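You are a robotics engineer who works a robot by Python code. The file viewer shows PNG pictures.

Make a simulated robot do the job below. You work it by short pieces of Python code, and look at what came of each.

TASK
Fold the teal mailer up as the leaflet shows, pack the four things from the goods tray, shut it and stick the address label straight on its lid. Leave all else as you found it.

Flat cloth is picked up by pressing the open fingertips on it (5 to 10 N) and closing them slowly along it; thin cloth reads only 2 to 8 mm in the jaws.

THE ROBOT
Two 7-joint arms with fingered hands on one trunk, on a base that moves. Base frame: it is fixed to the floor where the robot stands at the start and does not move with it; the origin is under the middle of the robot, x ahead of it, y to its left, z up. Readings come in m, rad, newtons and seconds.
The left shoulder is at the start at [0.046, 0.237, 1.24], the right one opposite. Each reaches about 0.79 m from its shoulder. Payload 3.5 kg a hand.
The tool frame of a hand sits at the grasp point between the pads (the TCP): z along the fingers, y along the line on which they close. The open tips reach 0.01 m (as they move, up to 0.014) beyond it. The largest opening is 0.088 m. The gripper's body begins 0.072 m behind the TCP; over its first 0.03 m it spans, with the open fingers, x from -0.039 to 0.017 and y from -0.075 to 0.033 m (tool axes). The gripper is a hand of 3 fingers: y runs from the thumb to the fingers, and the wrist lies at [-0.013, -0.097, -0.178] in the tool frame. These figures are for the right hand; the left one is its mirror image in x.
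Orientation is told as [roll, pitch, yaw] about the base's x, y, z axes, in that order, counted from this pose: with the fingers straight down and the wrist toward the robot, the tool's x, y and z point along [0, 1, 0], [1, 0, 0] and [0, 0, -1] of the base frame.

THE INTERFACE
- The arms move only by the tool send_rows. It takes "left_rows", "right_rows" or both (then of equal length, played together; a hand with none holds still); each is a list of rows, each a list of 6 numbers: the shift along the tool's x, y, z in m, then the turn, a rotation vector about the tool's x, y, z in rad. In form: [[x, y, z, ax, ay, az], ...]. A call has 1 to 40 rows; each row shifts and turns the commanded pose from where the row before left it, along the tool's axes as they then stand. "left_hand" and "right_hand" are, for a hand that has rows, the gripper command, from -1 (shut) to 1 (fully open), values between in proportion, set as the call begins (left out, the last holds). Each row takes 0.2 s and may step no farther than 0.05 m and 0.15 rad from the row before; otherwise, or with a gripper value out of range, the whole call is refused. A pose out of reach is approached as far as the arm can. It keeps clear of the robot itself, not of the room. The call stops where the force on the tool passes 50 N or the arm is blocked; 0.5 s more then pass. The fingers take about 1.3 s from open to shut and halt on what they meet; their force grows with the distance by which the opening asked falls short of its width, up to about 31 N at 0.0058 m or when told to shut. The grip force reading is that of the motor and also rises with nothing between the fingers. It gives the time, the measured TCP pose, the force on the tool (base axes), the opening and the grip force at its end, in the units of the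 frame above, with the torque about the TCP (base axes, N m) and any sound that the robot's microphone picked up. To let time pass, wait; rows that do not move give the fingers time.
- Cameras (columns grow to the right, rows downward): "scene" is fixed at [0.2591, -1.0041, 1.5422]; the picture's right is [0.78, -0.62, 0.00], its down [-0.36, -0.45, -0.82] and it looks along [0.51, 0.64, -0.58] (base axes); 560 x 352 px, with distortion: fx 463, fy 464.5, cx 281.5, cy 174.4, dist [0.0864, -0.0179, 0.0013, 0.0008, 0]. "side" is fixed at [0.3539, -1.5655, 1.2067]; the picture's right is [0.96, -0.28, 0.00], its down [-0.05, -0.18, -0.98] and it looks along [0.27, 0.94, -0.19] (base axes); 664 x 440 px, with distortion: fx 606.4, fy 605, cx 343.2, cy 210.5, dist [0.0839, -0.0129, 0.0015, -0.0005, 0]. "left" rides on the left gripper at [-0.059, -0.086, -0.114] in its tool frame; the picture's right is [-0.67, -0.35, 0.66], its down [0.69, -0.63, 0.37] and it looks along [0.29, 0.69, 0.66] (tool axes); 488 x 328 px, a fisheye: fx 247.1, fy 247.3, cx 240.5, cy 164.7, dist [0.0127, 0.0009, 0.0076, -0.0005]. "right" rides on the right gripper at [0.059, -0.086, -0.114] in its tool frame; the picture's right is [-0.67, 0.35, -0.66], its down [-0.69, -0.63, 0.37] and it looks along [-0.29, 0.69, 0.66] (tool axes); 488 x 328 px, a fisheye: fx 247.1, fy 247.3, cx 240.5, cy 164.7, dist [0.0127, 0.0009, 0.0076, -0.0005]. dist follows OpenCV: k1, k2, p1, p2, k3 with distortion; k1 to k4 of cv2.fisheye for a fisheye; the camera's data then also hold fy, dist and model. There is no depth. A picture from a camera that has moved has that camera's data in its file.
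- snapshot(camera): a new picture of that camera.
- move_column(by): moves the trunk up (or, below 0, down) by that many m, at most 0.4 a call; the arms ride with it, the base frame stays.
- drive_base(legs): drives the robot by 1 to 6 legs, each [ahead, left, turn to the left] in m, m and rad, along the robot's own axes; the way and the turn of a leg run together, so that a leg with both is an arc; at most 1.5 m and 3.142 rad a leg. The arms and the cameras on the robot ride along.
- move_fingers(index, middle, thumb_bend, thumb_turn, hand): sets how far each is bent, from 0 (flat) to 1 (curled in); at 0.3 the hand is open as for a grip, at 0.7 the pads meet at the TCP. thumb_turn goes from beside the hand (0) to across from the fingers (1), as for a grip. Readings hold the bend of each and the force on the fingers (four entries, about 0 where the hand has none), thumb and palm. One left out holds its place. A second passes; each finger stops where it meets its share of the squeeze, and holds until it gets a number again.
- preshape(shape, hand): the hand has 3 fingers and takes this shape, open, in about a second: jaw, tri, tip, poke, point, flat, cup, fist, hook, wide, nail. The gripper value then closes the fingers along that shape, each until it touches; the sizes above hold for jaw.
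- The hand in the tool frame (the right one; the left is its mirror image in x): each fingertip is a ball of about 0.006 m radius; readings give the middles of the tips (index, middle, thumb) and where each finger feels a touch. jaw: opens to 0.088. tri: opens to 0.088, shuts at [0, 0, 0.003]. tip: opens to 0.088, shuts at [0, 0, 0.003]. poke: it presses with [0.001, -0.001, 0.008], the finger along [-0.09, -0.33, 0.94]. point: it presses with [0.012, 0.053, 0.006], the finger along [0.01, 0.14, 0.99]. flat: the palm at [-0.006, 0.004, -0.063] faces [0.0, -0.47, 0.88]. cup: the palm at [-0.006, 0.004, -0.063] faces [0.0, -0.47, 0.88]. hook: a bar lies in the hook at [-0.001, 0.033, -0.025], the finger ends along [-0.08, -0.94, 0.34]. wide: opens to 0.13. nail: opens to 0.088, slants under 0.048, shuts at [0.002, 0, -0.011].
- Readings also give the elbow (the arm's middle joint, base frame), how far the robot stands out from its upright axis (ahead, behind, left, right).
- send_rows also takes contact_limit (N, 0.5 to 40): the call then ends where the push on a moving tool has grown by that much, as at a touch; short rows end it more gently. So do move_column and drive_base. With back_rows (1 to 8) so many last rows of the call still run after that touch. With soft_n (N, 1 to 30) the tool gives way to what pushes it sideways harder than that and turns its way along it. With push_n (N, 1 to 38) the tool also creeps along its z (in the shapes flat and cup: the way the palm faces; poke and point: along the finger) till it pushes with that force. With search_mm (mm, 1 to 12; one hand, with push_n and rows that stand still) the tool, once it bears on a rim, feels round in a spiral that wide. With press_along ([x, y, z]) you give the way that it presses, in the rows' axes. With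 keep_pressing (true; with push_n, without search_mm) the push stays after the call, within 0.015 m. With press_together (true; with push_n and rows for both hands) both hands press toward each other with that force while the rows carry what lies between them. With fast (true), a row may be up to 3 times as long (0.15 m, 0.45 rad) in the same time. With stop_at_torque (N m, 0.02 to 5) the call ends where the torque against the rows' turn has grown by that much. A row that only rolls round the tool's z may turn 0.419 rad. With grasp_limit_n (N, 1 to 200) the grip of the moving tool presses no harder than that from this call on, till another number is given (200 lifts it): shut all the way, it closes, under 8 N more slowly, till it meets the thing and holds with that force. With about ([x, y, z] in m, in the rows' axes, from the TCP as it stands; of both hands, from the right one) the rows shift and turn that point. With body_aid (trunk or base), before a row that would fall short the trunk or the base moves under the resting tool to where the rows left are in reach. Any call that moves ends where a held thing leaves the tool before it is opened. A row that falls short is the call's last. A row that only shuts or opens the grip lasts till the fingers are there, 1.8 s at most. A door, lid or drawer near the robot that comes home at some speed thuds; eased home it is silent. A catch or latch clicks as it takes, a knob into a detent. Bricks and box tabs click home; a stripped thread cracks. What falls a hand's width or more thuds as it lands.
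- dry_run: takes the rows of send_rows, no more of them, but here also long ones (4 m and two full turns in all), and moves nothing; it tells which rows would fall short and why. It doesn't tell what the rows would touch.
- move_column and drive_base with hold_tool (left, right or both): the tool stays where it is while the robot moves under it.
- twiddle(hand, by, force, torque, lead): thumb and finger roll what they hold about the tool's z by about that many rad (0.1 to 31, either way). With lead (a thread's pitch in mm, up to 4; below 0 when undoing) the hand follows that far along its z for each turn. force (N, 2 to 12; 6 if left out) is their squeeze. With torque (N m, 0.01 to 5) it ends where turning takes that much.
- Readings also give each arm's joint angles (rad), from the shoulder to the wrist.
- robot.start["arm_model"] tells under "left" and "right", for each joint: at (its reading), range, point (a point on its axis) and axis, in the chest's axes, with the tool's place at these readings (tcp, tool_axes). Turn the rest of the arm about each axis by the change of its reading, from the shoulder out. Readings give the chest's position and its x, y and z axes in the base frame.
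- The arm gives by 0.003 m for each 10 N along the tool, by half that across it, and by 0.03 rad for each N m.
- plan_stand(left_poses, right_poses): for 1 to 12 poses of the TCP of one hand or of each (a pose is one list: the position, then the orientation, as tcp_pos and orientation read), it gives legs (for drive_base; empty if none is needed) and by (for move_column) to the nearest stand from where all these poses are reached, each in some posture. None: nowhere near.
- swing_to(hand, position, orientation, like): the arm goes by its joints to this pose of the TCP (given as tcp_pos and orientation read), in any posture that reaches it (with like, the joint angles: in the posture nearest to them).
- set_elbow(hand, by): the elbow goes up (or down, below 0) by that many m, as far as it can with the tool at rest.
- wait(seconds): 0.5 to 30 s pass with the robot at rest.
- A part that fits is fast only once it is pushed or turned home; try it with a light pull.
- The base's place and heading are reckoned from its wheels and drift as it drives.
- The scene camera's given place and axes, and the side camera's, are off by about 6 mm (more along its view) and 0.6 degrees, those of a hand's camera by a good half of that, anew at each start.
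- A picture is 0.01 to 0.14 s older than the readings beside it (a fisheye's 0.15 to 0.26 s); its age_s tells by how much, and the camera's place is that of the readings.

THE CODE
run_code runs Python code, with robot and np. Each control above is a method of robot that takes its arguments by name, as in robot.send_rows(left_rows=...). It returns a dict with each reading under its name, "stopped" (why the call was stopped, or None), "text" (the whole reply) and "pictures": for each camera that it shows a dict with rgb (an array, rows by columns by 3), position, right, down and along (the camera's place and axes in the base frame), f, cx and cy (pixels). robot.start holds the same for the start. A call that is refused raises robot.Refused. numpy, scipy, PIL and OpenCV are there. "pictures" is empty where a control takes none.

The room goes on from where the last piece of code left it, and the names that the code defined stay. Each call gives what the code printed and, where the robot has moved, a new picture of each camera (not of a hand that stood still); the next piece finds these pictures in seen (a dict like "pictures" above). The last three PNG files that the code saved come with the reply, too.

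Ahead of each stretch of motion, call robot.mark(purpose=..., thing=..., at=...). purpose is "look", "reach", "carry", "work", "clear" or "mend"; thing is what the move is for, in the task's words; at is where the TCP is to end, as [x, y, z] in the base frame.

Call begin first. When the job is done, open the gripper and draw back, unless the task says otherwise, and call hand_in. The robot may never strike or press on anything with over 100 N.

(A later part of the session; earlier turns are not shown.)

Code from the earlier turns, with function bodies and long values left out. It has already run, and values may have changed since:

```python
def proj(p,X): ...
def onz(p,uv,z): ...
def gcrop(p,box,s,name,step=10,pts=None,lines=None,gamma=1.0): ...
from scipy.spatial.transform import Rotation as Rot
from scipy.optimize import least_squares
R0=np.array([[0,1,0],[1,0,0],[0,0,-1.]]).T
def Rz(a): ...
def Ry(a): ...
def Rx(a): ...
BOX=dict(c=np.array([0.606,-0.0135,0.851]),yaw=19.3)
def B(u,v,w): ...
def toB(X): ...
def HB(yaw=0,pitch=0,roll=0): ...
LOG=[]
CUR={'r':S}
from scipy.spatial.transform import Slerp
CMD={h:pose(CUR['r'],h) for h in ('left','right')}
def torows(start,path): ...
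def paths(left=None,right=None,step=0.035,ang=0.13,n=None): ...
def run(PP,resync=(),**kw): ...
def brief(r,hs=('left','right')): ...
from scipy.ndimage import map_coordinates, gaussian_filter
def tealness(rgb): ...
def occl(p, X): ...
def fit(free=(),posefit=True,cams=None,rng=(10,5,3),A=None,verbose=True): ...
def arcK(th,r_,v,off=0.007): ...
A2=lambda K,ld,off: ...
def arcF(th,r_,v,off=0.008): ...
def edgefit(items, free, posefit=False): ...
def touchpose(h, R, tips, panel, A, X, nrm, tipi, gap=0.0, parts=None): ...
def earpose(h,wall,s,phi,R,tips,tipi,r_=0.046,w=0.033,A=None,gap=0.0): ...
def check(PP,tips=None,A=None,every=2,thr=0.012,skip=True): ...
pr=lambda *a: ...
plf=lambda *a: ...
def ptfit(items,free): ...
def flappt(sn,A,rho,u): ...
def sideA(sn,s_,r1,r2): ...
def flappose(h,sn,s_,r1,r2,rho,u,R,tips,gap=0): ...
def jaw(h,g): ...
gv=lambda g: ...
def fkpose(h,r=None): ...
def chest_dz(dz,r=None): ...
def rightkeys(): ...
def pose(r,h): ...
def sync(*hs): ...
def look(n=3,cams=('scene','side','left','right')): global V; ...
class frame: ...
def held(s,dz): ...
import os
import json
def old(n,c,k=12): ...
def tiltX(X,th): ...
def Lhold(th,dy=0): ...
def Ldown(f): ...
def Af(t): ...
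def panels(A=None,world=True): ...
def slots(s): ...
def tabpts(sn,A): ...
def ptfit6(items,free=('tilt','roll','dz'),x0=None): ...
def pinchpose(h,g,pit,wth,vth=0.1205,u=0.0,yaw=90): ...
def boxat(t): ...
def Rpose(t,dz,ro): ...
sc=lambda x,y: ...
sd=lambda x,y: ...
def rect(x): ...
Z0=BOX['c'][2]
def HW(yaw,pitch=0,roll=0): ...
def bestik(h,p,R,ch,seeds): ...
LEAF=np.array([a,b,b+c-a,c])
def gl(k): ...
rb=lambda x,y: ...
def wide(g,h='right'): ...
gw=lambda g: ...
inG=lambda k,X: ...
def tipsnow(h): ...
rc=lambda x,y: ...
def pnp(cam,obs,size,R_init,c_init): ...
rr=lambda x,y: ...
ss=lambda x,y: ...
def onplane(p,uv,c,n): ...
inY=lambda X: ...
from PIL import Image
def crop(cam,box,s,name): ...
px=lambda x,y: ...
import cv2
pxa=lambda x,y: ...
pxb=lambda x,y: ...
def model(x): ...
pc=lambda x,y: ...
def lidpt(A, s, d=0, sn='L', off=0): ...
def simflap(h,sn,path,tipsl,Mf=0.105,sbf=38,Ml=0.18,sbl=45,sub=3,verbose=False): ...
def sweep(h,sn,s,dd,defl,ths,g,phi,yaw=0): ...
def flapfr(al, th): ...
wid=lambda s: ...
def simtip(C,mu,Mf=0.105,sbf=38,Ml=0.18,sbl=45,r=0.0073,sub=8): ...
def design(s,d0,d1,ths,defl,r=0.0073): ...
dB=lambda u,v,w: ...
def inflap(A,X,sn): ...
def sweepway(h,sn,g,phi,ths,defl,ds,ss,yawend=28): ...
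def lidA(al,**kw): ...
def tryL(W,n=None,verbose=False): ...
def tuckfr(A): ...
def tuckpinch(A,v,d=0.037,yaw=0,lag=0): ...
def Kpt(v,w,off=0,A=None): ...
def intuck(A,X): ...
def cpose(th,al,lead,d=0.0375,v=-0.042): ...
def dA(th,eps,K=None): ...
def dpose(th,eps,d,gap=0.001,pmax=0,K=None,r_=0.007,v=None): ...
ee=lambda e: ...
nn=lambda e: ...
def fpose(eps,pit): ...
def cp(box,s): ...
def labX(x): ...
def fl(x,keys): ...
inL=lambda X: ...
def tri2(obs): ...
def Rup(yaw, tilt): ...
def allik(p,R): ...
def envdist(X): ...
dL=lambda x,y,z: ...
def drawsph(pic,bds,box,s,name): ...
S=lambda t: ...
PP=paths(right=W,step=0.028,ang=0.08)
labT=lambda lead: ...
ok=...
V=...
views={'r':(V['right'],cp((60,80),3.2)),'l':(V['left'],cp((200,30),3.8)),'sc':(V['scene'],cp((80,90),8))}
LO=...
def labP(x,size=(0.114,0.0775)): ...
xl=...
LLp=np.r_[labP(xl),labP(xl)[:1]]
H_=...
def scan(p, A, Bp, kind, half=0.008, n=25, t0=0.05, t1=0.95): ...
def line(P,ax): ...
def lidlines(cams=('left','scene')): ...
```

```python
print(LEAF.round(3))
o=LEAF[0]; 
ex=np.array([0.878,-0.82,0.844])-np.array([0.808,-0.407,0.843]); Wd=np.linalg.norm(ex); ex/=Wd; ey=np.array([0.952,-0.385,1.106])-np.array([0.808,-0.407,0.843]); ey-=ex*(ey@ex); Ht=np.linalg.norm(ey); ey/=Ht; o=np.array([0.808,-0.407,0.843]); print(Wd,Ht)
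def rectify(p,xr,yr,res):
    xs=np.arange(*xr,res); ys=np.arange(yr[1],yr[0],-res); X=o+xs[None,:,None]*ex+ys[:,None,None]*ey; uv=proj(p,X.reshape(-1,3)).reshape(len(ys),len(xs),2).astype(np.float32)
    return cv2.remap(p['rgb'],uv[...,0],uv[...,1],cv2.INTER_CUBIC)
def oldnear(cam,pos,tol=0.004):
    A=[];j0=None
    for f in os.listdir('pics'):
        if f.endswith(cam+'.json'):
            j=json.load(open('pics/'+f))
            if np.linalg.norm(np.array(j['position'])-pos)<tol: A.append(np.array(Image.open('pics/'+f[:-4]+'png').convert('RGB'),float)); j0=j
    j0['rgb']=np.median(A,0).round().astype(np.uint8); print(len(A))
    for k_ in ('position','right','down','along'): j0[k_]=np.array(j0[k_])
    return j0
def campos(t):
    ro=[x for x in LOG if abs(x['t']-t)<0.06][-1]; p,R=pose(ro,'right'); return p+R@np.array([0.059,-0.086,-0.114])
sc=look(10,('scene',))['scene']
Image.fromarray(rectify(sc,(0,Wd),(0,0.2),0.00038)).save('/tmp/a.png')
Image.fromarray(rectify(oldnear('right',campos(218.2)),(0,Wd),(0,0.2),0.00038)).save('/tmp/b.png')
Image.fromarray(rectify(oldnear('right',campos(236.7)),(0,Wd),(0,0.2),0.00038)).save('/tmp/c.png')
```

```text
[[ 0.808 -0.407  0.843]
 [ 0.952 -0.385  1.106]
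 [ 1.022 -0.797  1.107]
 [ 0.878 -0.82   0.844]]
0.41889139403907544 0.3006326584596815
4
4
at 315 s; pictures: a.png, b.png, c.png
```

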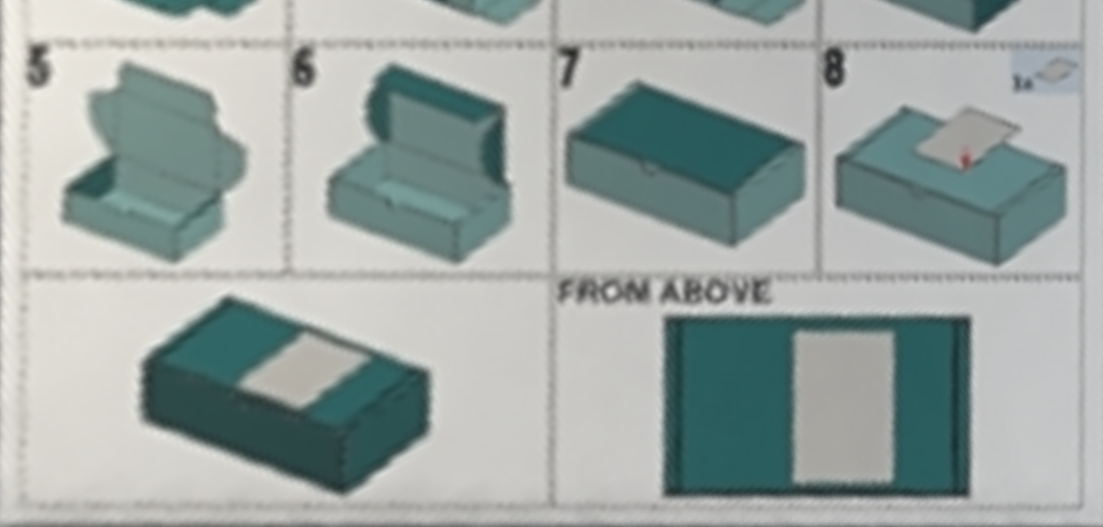

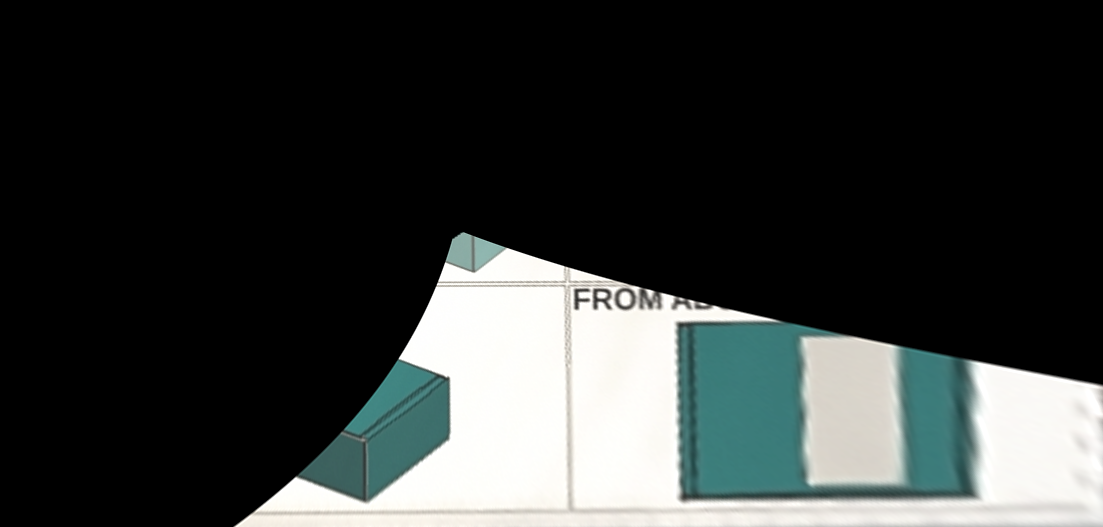

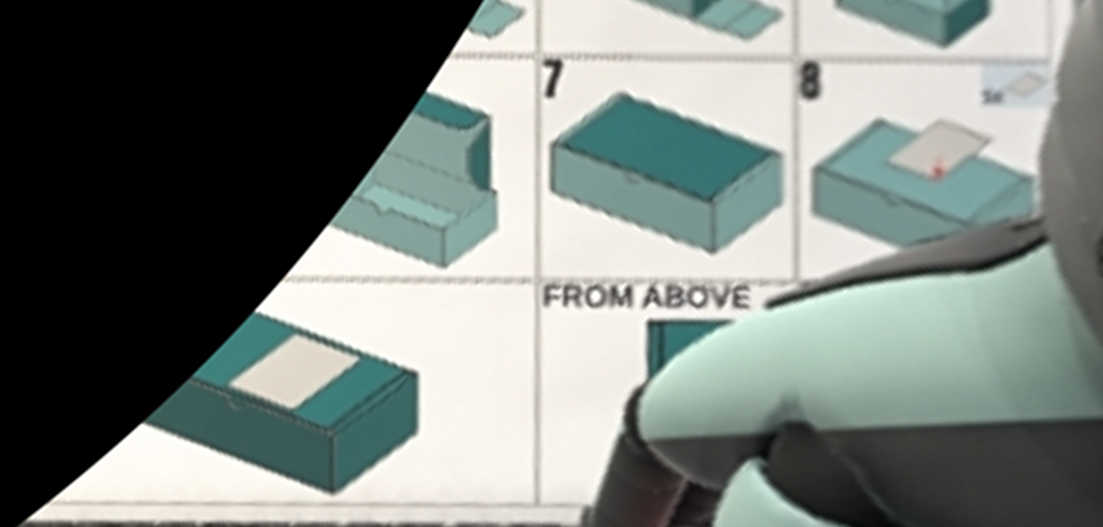

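```python
r=CUR['r']; pR,RR=pose(r,'right'); errR=pR-CMD['right'][0]; eRot=RR@CMD['right'][1].T
xl=np.array([-0.0006,-0.0064,0.1074,-3.65,24.7,-0.6])
def labRT(x): return B(*x[:3]),Rz(BOX['yaw']+x[3])@Ry(x[4])@Rx(x[5])
def toolfor(x_now,tilt,gap,uf=0.0562,vf=-0.0195,yaw=-0.1,wl=0.0660):
    c,Rl=labRT(x_now); p,R=pose(CUR['r'],'right'); Rn=Rz(BOX['yaw']+yaw)@Ry(tilt); cn=B(uf,vf,wl+gap)-Rn@np.array([0.057,0,0])
    D=Rn@Rl.T; pm=cn+D@(p-c); return (pm-(p-CMD['right'][0]),D@CMD['right'][1]),(pm,D@R)
(pc,Rc),(pm,Rm)=toolfor(xl,15,0.005)
print((toB(pm)*1000).round(1),Rot.from_matrix(Rz(-BOX['yaw'])@Rm@R0.T).as_euler('ZYX',degrees=True).round(1))
pl2=B(0.040,-0.0195,0.104); Rl2=HB(-90,-2.5,0)
PP=paths(right=[(pc,Rc)],left=[(B(0.040,0.02,0.122),HB(-90,-5,0)),(pl2-dB(-0.0015,0.0017,0.0018),Rl2)],n=7)
ease=lambda n:[(1-np.cos(np.pi*(i+1)/n))/2 for i in range(n)]
p0,R0r=CMD['right']; sl=Slerp([0,1],Rot.from_matrix([R0r,Rc])); PP['right']=[(p0+(pc-p0)*s,sl(s).as_matrix()) for s in ease(7)]
check(PP,every=3,thr=0.02)
t=robot.dry_run(right_rows=torows(CMD['right'],PP['right']+[(pc-[0,0,0.009],Rc),(pc+dB(-0.04,0,-0.009),Rc)]),left_rows=torows(CMD['left'],PP['left']+[PP['left'][-1]]*2))['text']; print(t)
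```

```text
[-44.8 -15.4  97. ] [ -1.2 -83.5   3.9]
0 left m0.85 e0.000 
0 right m0.58 e0.000 
3 left m0.91 e0.000 
3 right m0.67 e0.000 
6 left m0.81 e0.000 
6 right m0.72 e0.000 thumb2~lid:12 thumb2~tuck:12 thumb2~F:13 thumb1~F:17
every row is in reach
left fingertips at the last pose, as now bent (base frame): [[0.651, -0.055, 0.941], [0.665, -0.053, 0.94], [0.648, -0.002, 0.94]]
right fingertips at the last pose, as now bent (base frame): [[0.529, -0.037, 0.932], [0.531, -0.052, 0.933], [0.528, -0.043, 0.925]]
at 315 s; pictures: scene, side
```

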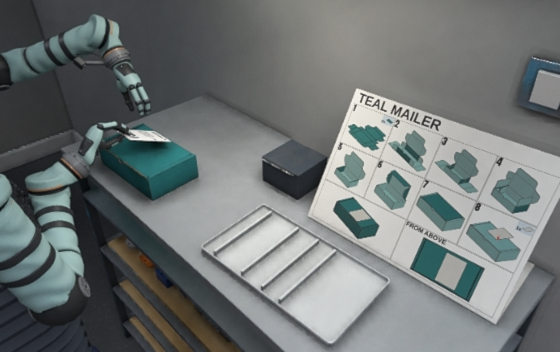

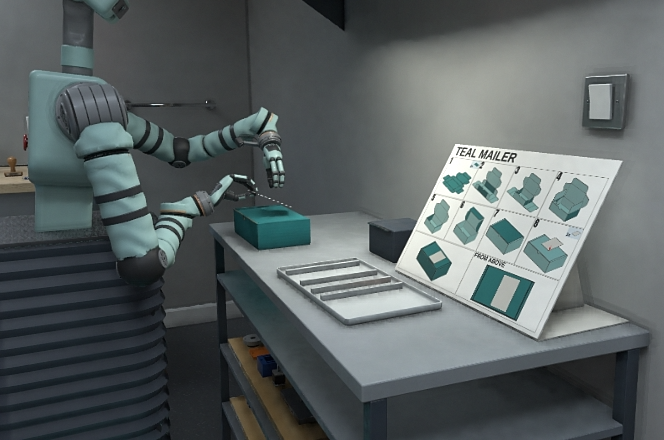

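```python
(pc,Rc),(pm,Rm)=toolfor(xl,15,0.007)
sl=Slerp([0,1],Rot.from_matrix([R0r,Rc])); PP['right']=[(p0+(pc-p0)*s,sl(s).as_matrix()) for s in ease(7)]
robot.mark(purpose='carry',thing='address label onto the lid',at=[float(x) for x in pm-np.array([0,0,0.007])])
r=run(PP); print(r['right_grip_force'],r['right_fingertips'])
V=look(4)
gcrop(V['right'],(60,100,360,328),3.6,'/tmp/a.png',step=20); gcrop(V['left'],(200,70,488,328),3.8,'/tmp/b.png',step=20); gcrop(V['scene'],(90,110,210,205),9,'/tmp/c.png')
```

```text
t 317.1 stopped: None
  left box [ 41.1 -19.3 104.4] err [-0.4  1.9  2.2] 0.2 Fbox [ 0.4 -0.1  0.3] open 0.0402 ff [0.0, 0.0, 0.0, 0.0, 0.1, 0.0] q [1.103, 0.424, -0.712, 1.421, 1.843, -1.557, -0.176] elb [0.4306, 0.2564, 1.0502]
    tips box [[36.3, -45.8, 102.4], [50.2, -46.1, 101.2], [41.8, 7.2, 100.8]] bend [0.52, 0.52, 0.5, 1.0]
  right box [-44.9 -16.6  99.7] err [1.1 1.4 1.9] 0.6 Fbox [ 0.1 -0.5 -0.4] open 0.0011 ff [7.2, 4.4, 0.0, 0.1, 11.7, 0.1] q [0.276, 0.314, -1.089, 1.799, -1.457, -1.405, 2.194] elb [0.3017, -0.3643, 0.887]
    tips box [[-42.8, -9.4, 102.8], [-41.5, -24.8, 103.0], [-44.4, -15.4, 94.9]] bend [0.71, 0.71, 0.7, 1.0]
  > right_touch: [[0.0065, -0.0009, 0.0015], [-0.0075, -0.0002, 0.0022], [0.0014, -0.0014, 0.0018]]
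14.8 [[0.0071, 0.0033, 0.002], [-0.0083, 0.0037, 0.0026], [0.0011, -0.0047, 0.0011]]
at 317 s; pictures: scene, right, left, side, a.png, b.png, c.png
```

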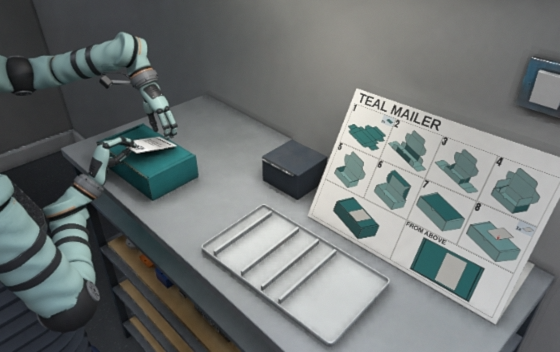

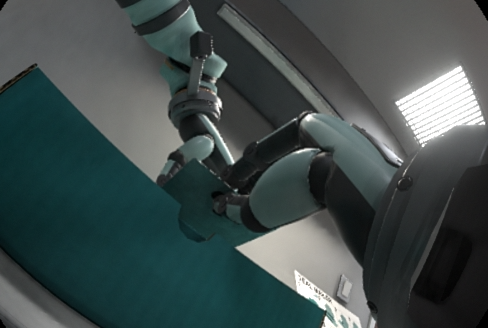

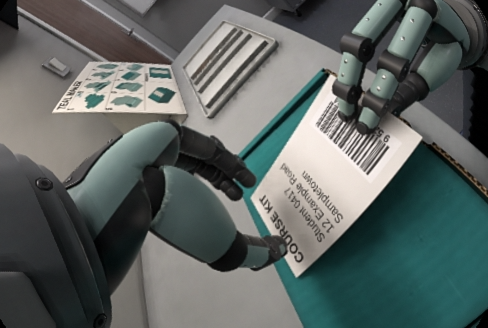

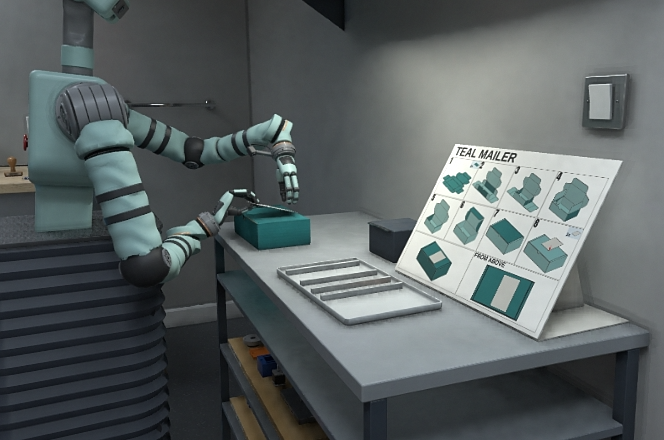

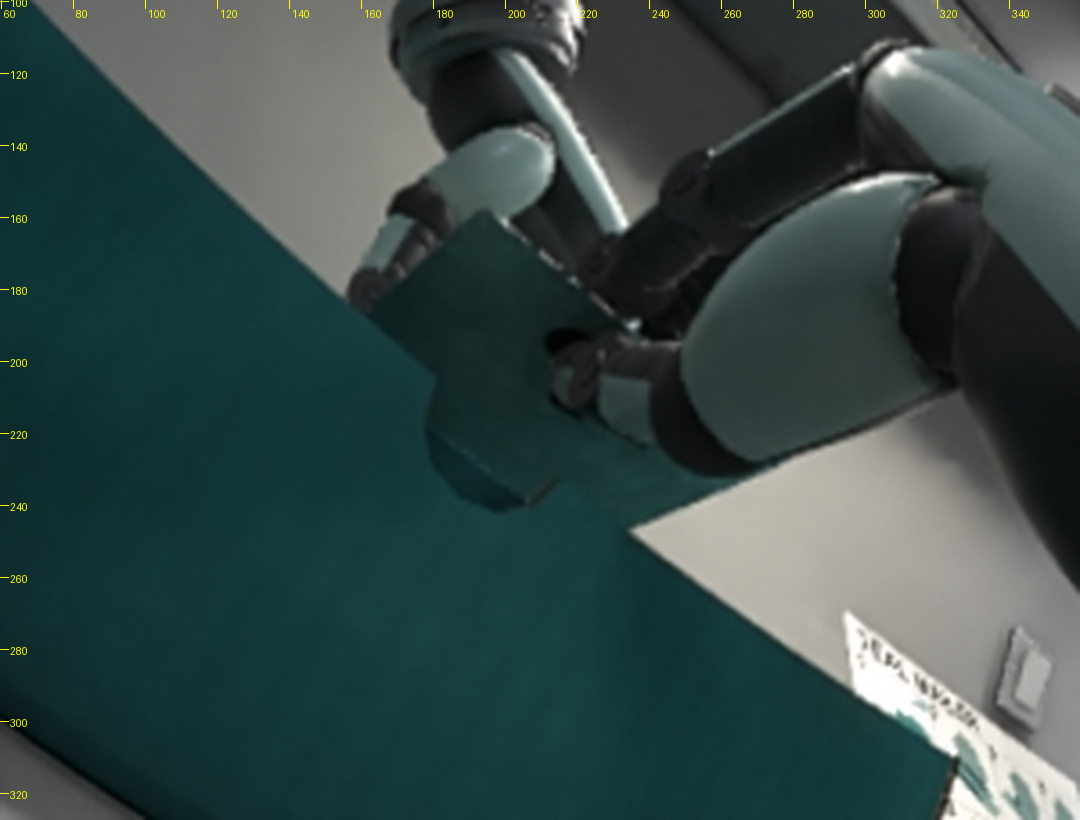

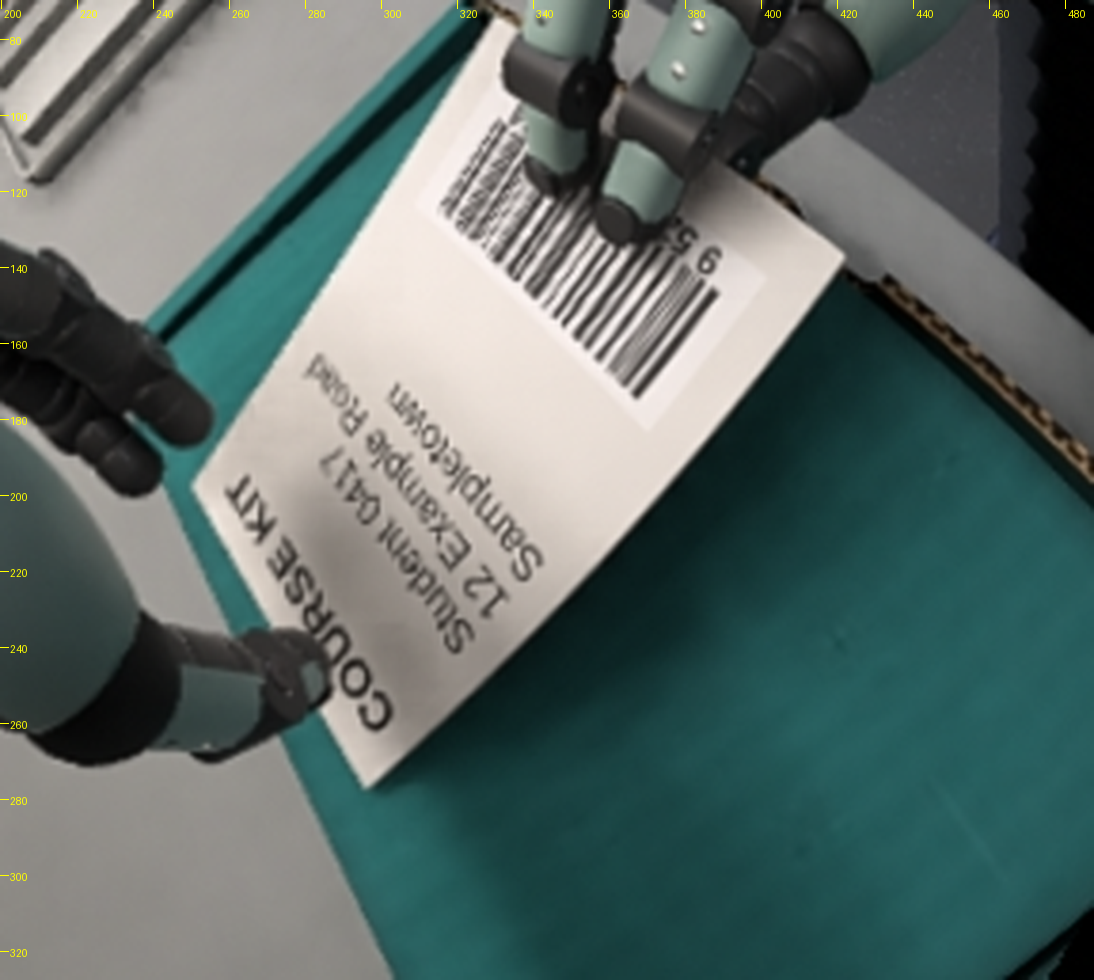

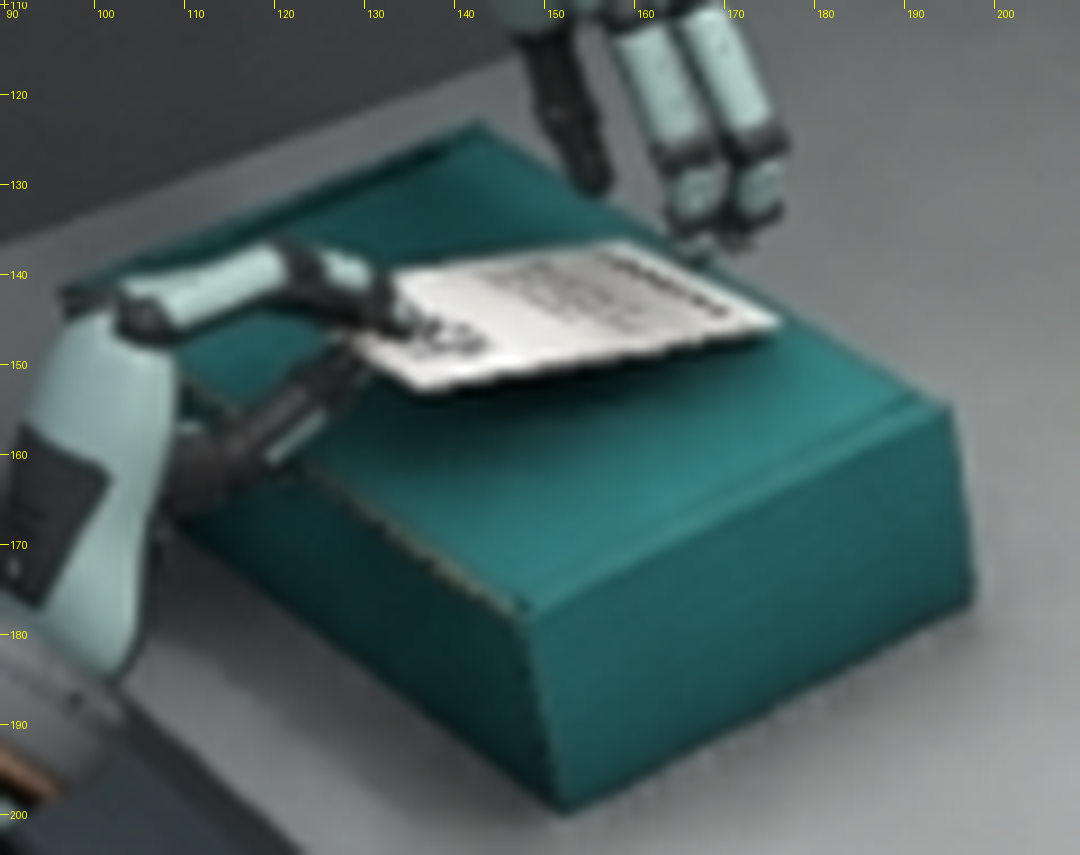

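```python
views={'l':(V['left'],cp((200,70),3.8)),'sc':(V['scene'],cp((90,110),9))}
LO={'l':{0:(846,259),1:(497,14),2:(190,483),3:(367,790)},'sc':{1:(422,391),2:(783,323),3:(622,240)}}
for keys in (('l',),('l','sc')):
    f=lambda x:np.concatenate([proj(views[k][0],labP(x)[i])[0]-views[k][1](*q) for k in keys for i,q in LO[k].items()])
    s_=least_squares(f,[0,-0.02,0.09,0,15,0]); print(keys,(s_.x[:3]*1000).round(1),s_.x[3:].round(2),np.abs(s_.fun).max().round(1),(toB(labP(s_.x))*1000).round(1).tolist())
xl=s_.x.copy()
for nm,A,Bp,kind,ax,hf in (('right gap',B(-0.05,-0.103,0.0635),B(0.05,-0.103,0.066),'dark',0,0.008),('back edge',B(0.065,0.02,0.0665),B(0.065,0.07,0.0665),'teal',1,0.006),('back edge2',B(0.065,-0.07,0.0665),B(0.065,-0.02,0.0665),'teal',1,0.003),('front gap',B(-0.064,0.02,0.063),B(-0.064,0.06,0.063),'dark',1,0.006)):
    P=scan(V['left'],A,Bp,kind,half=hf); print(nm,line(P,ax) if len(P)>4 else len(P), P.mean(0).round(4) if len(P) else '')
for q in ((175,508),(235,620),(290,750),(390,972)): print((toB(onz(V['left'],views['l'][1](*q),Z0+0.0665))*1000).round(1))
for q in ((163,337),(300,195),(470,30)): print('rg',(toB(onz(V['left'],views['l'][1](*q),Z0+0.065))*1000).round(1))
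lidlines(('scene',))
```

```text
('l',) [ -0.  -21.8  84.8] [ 0.43 15.74 -3.57] 0.5 [[-55.9, 16.5, 97.9], [-54.0, -60.9, 102.6], [55.8, -60.1, 71.6], [53.9, 17.3, 67.0]]
('l', 'sc') [ -0.1 -21.5  85.3] [ 0.44 15.71 -3.46] 1.1 [[-55.9, 16.8, 98.4], [-54.0, -60.6, 102.9], [55.7, -59.7, 72.1], [53.8, 17.6, 67.6]]
right gap {'at0': np.float64(-106.6), 'yaw': np.float64(-1.08), 'n': 23, 'mad': 0.24} [-0.0038 -0.1068  0.0647]
back edge {'at0': np.float64(64.6), 'yaw': np.float64(-0.47), 'n': 12, 'mad': 0.03} [0.0649 0.0328 0.0665]
back edge2 0 
front gap {'at0': np.float64(-67.0), 'yaw': np.float64(-1.58), 'n': 20, 'mad': 0.13} [-0.066   0.0368  0.063 ]
[[ 64.7 -62.2  66.5]]
[[ 63.1 -28.8  66.5]]
[[64.4  1.9 66.5]]
[[65.4 47.8 66.5]]
rg [[  48.1 -108.4   65. ]]
rg [[  -2.  -108.9   65. ]]
rg [[ -60.3 -106.7   65. ]]
scene back edge {'at0': np.float64(61.8), 'yaw': np.float64(1.44), 'n': 12, 'mad': 1.62}
scene right foot {'at0': np.float64(-113.7), 'yaw': np.float64(0.25), 'n': 25, 'mad': 0.24}
scene front foot {'at0': np.float64(-66.4), 'yaw': np.float64(-0.05), 'n': 21, 'mad': 0.19}
at 317 s; pictures: none, as the robot has not moved
```

```python
(pc,Rc),(pm,Rm)=toolfor(xl,15.0,0.0,uf=0.0558,vf=-0.021,yaw=-0.45,wl=0.0662)
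print((toB(pm)*1000).round(1))
p0,R0r=CMD['right']; sl=Slerp([0,1],Rot.from_matrix([R0r,Rc]))
pL,RL=CMD['left']; pLt=pL+dB(-0.002,-0.0015,-0.016)
PP={'right':[(p0+(pc-p0)*s,sl(min(1,s*1.3)).as_matrix()) for s in ease(4)],'left':[(pL+(pLt-pL)*s,RL) for s in ease(4)]}
r=run(PP); print(r['right_fingertips'],r['right_ft_torque'])
V=look(4)
gcrop(V['left'],(200,50,488,328),3.8,'/tmp/b.png',step=20); gcrop(V['side'],(215,170,325,250),9.5,'/tmp/a.png')
def labedges(p,x0,rng=0.004,keys=(0,1,2,3),fixflat=None):
    # refine the label's pose on its four edges
    from scipy.ndimage import gaussian_filter1d as gf
    x=np.array(x0,float); im=p['rgb'].astype(float); red=im[...,0]/(im[...,1]+4)
    for hf in (rng,0.002):
        Q=labP(x); M=[]
        for k in keys:
            A,Bq=Q[k],Q[(k+1)%4]; nrm=(Q[(k+1)%4]-Q[(k+2)%4]); nrm/=np.linalg.norm(nrm)
            for t in np.linspace(0.04,0.96,24):
                ss=np.arange(-hf,hf,0.0001); X=A+(Bq-A)*t+ss[:,None]*nrm; uv=proj(p,X)
                if uv.min()<2 or uv[:,0].max()>im.shape[1]-3 or uv[:,1].max()>im.shape[0]-3: continue
                rr=map_coordinates(red,[uv[:,1],uv[:,0]],order=1); f=map_coordinates(im[...,0],[uv[:,1],uv[:,0]],order=3)
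                if f[:3].mean()<90 or rr[-3:].mean()>0.62 or f[:3].mean()<2*f[-3:].mean(): continue
                g=gf(f,2,order=1); i=g.argmin(); tg=proj(p,X[i]+(Bq-A)*0.01)[0]-uv[i]; tg/=np.linalg.norm(tg); M.append((k,t,uv[i],np.array([-tg[1],tg[0]])))
        def f(z):
            xx=z[:6].copy()
            if fixflat is not None: xx[2],xx[4],xx[5]=fixflat
            Q=labP(xx,(0.114+z[6]*1e-3,0.0775+z[7]*1e-3)); X=np.array([Q[k]+(Q[(k+1)%4]-Q[k])*t for k,t,_,_ in M])
            return np.r_[((proj(p,X)-[m[2] for m in M])*[m[3] for m in M]).sum(1),z[6:]*(0.05 if fixflat is not None else 3),(z[:6]-x0)*[20,20,20,.01,.02,.02]]
        s_=least_squares(f,np.r_[x,0,0],loss='soft_l1',f_scale=0.3); x=s_.x[:6].copy()
        if fixflat is not None: x[2],x[4],x[5]=fixflat
    print('label',(x[:3]*1000).round(1),x[3:].round(2),'dsize',s_.x[6:].round(1),'n',np.bincount([m[0] for m in M],minlength=4),'mad',np.median(np.abs(s_.fun)).round(2),(toB(labP(x))*1000).round(1).tolist()); return x
xl2=labedges(V['left'],np.array([0.0007,-0.021,0.081,-0.45,15,0]))
```

```text
[-44.1 -15.1  95.2]
t 318.7 stopped: None
  right box [-44.7 -16.6  95.4] err [ 0.4 -0.2  2.1] 0.5 Fbox [-0.3 -1.1  0.2] open 0.0004 ff [8.6, 3.9, 0.0, 0.1, 12.3, 0.0] q [0.26, 0.265, -1.073, 1.742, -1.484, -1.461, 2.279] elb [0.2958, -0.3477, 0.8861]
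    tips box [[-41.0, -9.5, 97.3], [-40.5, -25.7, 99.3], [-44.1, -15.2, 90.7]] bend [0.71, 0.71, 0.69, 1.0]
  left box [ 38.1 -21.3  87.2] err [-1.4  1.4  1. ] 0.2 Fbox [-0.1  0.1 -0.4] open 0.0402 ff [0.0, 0.1, 0.1, 0.0, 0.0, 0.0] q [1.073, 0.41, -0.721, 1.415, 1.81, -1.532, -0.202] elb [0.4289, 0.2543, 1.0425]
    tips box [[33.3, -47.8, 85.2], [47.2, -48.1, 84.0], [38.8, 5.3, 83.6]] bend [0.52, 0.52, 0.5, 1.0]
  > right_touch: [[0.0057, -0.0014, 0.0025], [-0.0096, 0.0001, 0.0023], [0.0027, -0.0011, 0.0018]]
[[0.0072, 0.0018, 0.0036], [-0.0088, 0.0048, 0.0037], [0.0011, -0.0047, 0.0011]] [-0.02, -0.02, 0.0]
label [  1.9 -22.6  78.7] [-0.03 14.84 -1.67] dsize [ 0. -0.] n [ 0 18 14 24] mad 0.03 [[-53.5, 16.2, 92.2], [-52.9, -61.3, 94.4], [57.3, -61.3, 65.2], [56.7, 16.1, 63.0]]
at 319 s; pictures: scene, right, left, side, b.png, a.png
```

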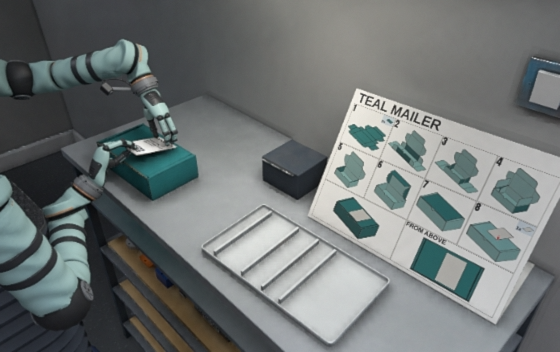

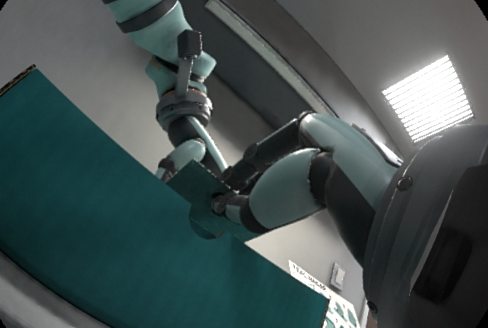

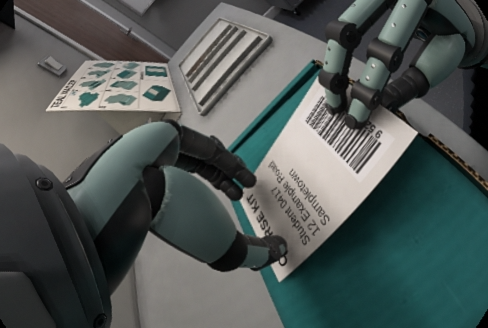

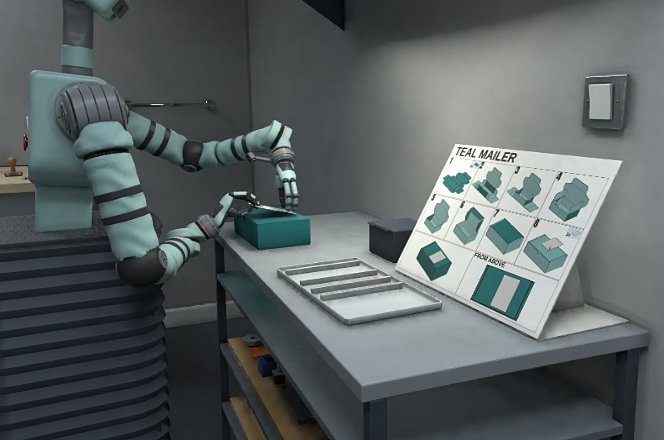

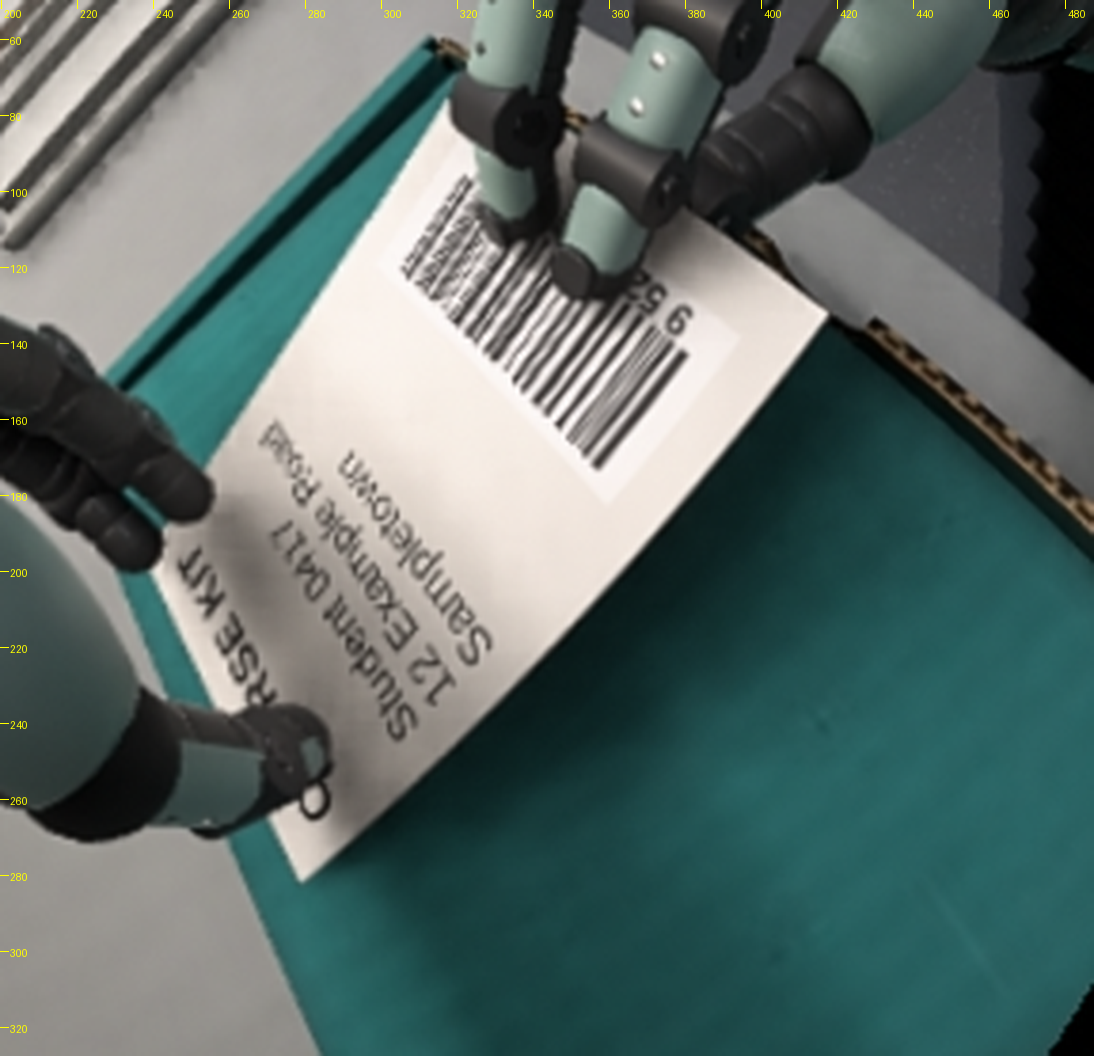

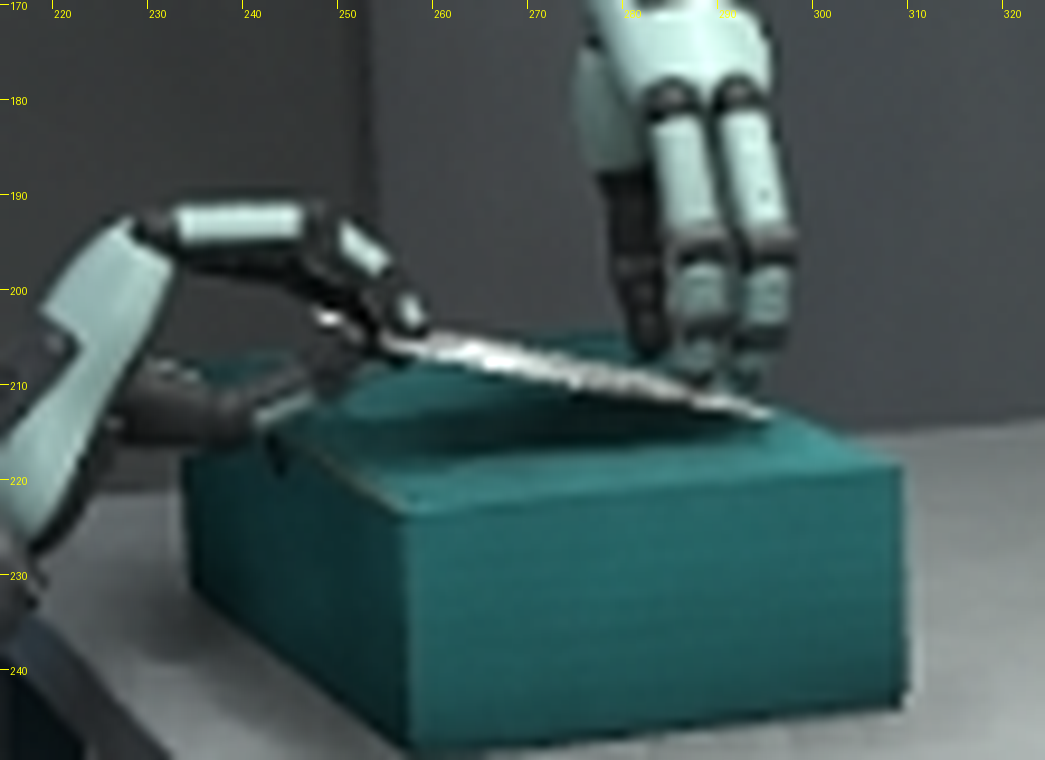

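```python
pL,RL=CMD['left']
robot.mark(purpose='work',thing='stick the address label on the lid',at=[float(x) for x in B(0.038,-0.021,0.075)])
r=run({'left':[(pL-[0,0,z],RL) for z in (0.003,0.005,0.006,0.006,0.006)]},resync=('left',),push_n=2.2,keep_pressing=True); brief(r,('right',))
V=look(4)
gcrop(V['left'],(200,50,488,328),3.8,'/tmp/b.png',step=20)
xl2=labedges(V['left'],xl2)
```

```text
t 320.2 stopped: None
  left box [ 39.4 -23.4  84.6] err [0. 0. 0.] 0.0 Fbox [0.3 0.6 3.6] open 0.0392 ff [0.1, 0.0, 0.0, 0.0, 3.6, 0.0] q [1.072, 0.407, -0.724, 1.408, 1.803, -1.527, -0.206] elb [0.4271, 0.2514, 1.0401]
    tips box [[34.7, -49.9, 82.5], [48.6, -50.2, 81.3], [40.2, 2.9, 80.4]] bend [0.52, 0.52, 0.53, 1.0]
  > left_touch: [-, -, [-0.004, -0.0296, 0.0101]]
  > right_touch: [[0.0061, -0.0001, 0.0022], [-0.0099, 0.0, 0.0024], [0.0012, -0.0007, 0.0025]]
t 320.2 stopped: None
  right box [-44.3 -18.7  94.8] err [ 0.9 -2.2  1.6] 0.5 Fbox [-1.4  0.7 -0.9] open 0.0004 ff [8.5, 3.6, 0.0, 0.0, 13.0, 0.0] q [0.26, 0.265, -1.073, 1.74, -1.484, -1.461, 2.279] elb [0.2958, -0.3477, 0.8861]
    tips box [[-40.6, -11.5, 96.7], [-41.4, -28.3, 97.9], [-43.6, -17.3, 90.1]] bend [0.71, 0.71, 0.69, 1.0]
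  > left_touch: [-, -, [-0.004, -0.0296, 0.0101]]
  > right_touch: [[0.0061, -0.0001, 0.0022], [-0.0099, 0.0, 0.0024], [0.0012, -0.0007, 0.0025]]
label [  2.7 -23.5  78.9] [ 0.06 15.29 -0.18] dsize [-0.  0.] n [ 0 19 14 24] mad 0.07 [[-52.4, 15.2, 93.8], [-52.2, -62.3, 94.1], [57.7, -62.1, 64.0], [57.6, 15.4, 63.8]]
at 320 s; pictures: scene, side, b.png
```

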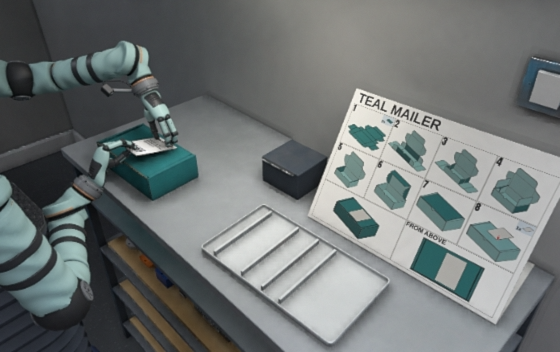

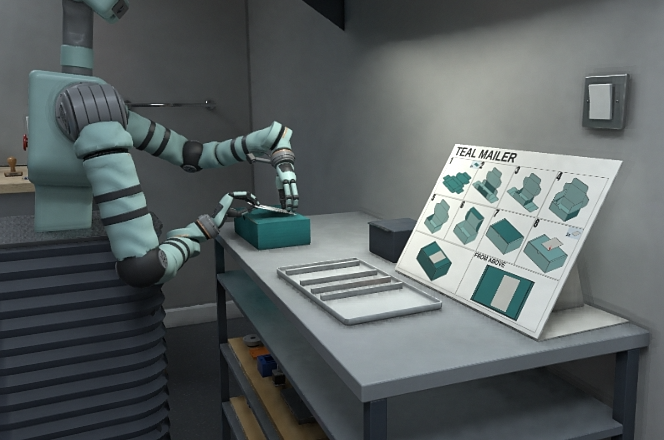

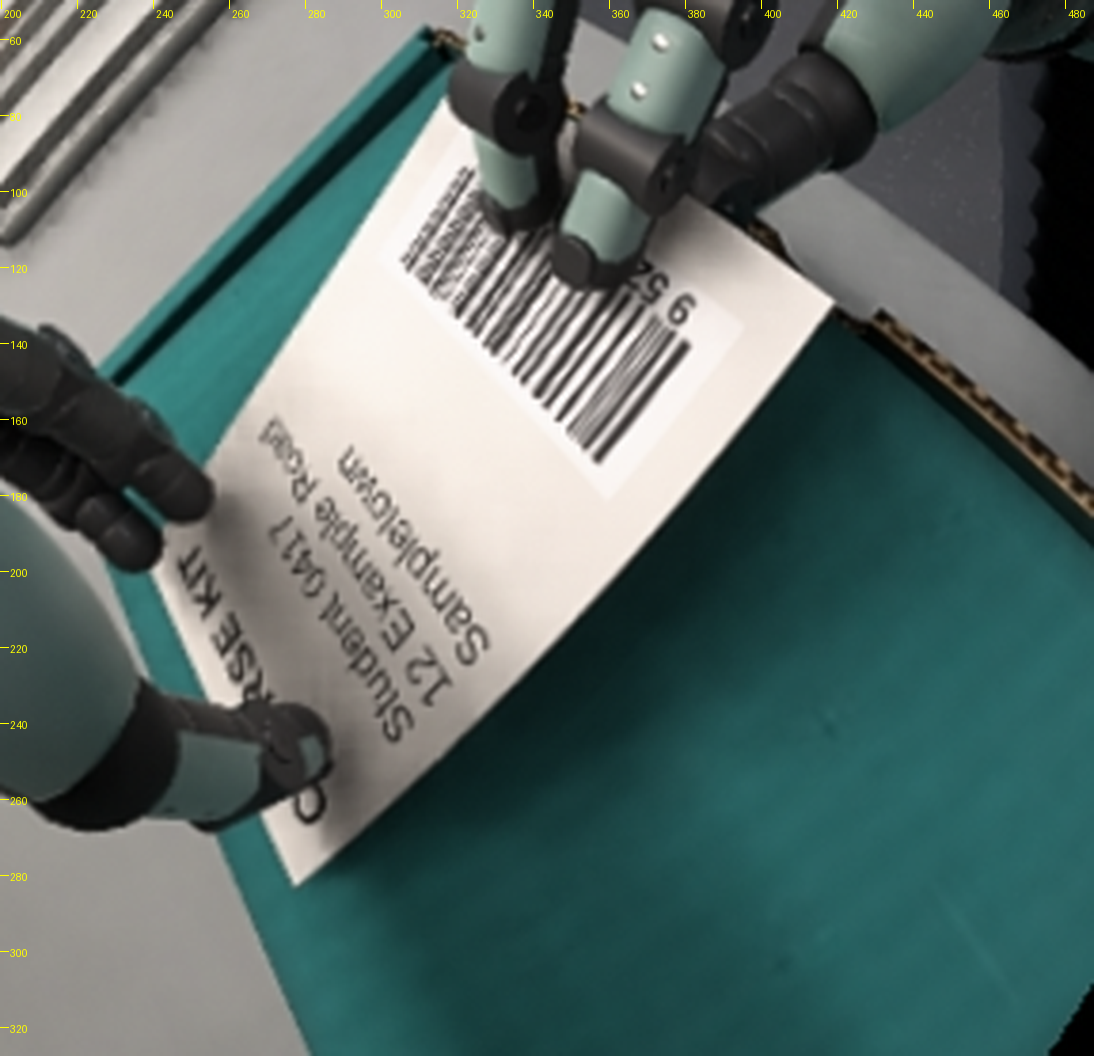

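```python
V=look(3)
gcrop(V['left'],(0,0,488,328),2.2,'a.png',step=40)
gcrop(V['right'],(0,0,488,328),2.2,'b.png',step=40)
c=proj(V['scene'],B(0,0,0.06))[0]; gcrop(V['scene'],(int(c[0]-90),int(c[1]-70),int(c[0]+90),int(c[1]+60)),5,'c.png',step=20)
brief(CUR['r'])
for h in ('left','right'): print(h,(toB(CMD[h][0])*1000).round(1))
```

```text
t 320.2 stopped: None
  left box [ 39.4 -23.4  84.6] err [0. 0. 0.] 0.0 Fbox [0.3 0.6 3.6] open 0.0392 ff [0.1, 0.0, 0.0, 0.0, 3.6, 0.0] q [1.072, 0.407, -0.724, 1.408, 1.803, -1.527, -0.206] elb [0.4271, 0.2514, 1.0401]
    tips box [[34.7, -49.9, 82.5], [48.6, -50.2, 81.3], [40.2, 2.9, 80.4]] bend [0.52, 0.52, 0.53, 1.0]
  right box [-44.3 -18.7  94.8] err [ 0.9 -2.2  1.6] 0.5 Fbox [-1.4  0.7 -0.9] open 0.0004 ff [8.5, 3.6, 0.0, 0.0, 13.0, 0.0] q [0.26, 0.265, -1.073, 1.74, -1.484, -1.461, 2.279] elb [0.2958, -0.3477, 0.8861]
    tips box [[-40.6, -11.5, 96.7], [-41.4, -28.3, 97.9], [-43.6, -17.3, 90.1]] bend [0.71, 0.71, 0.69, 1.0]
  > left_touch: [-, -, [-0.004, -0.0296, 0.0101]]
  > right_touch: [[0.0061, -0.0001, 0.0022], [-0.0099, 0.0, 0.0024], [0.0012, -0.0007, 0.0025]]
left [ 39.4 -23.4  84.6]
right [-45.1 -16.5  93.2]
at 320 s; pictures: a.png, b.png, c.png
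```

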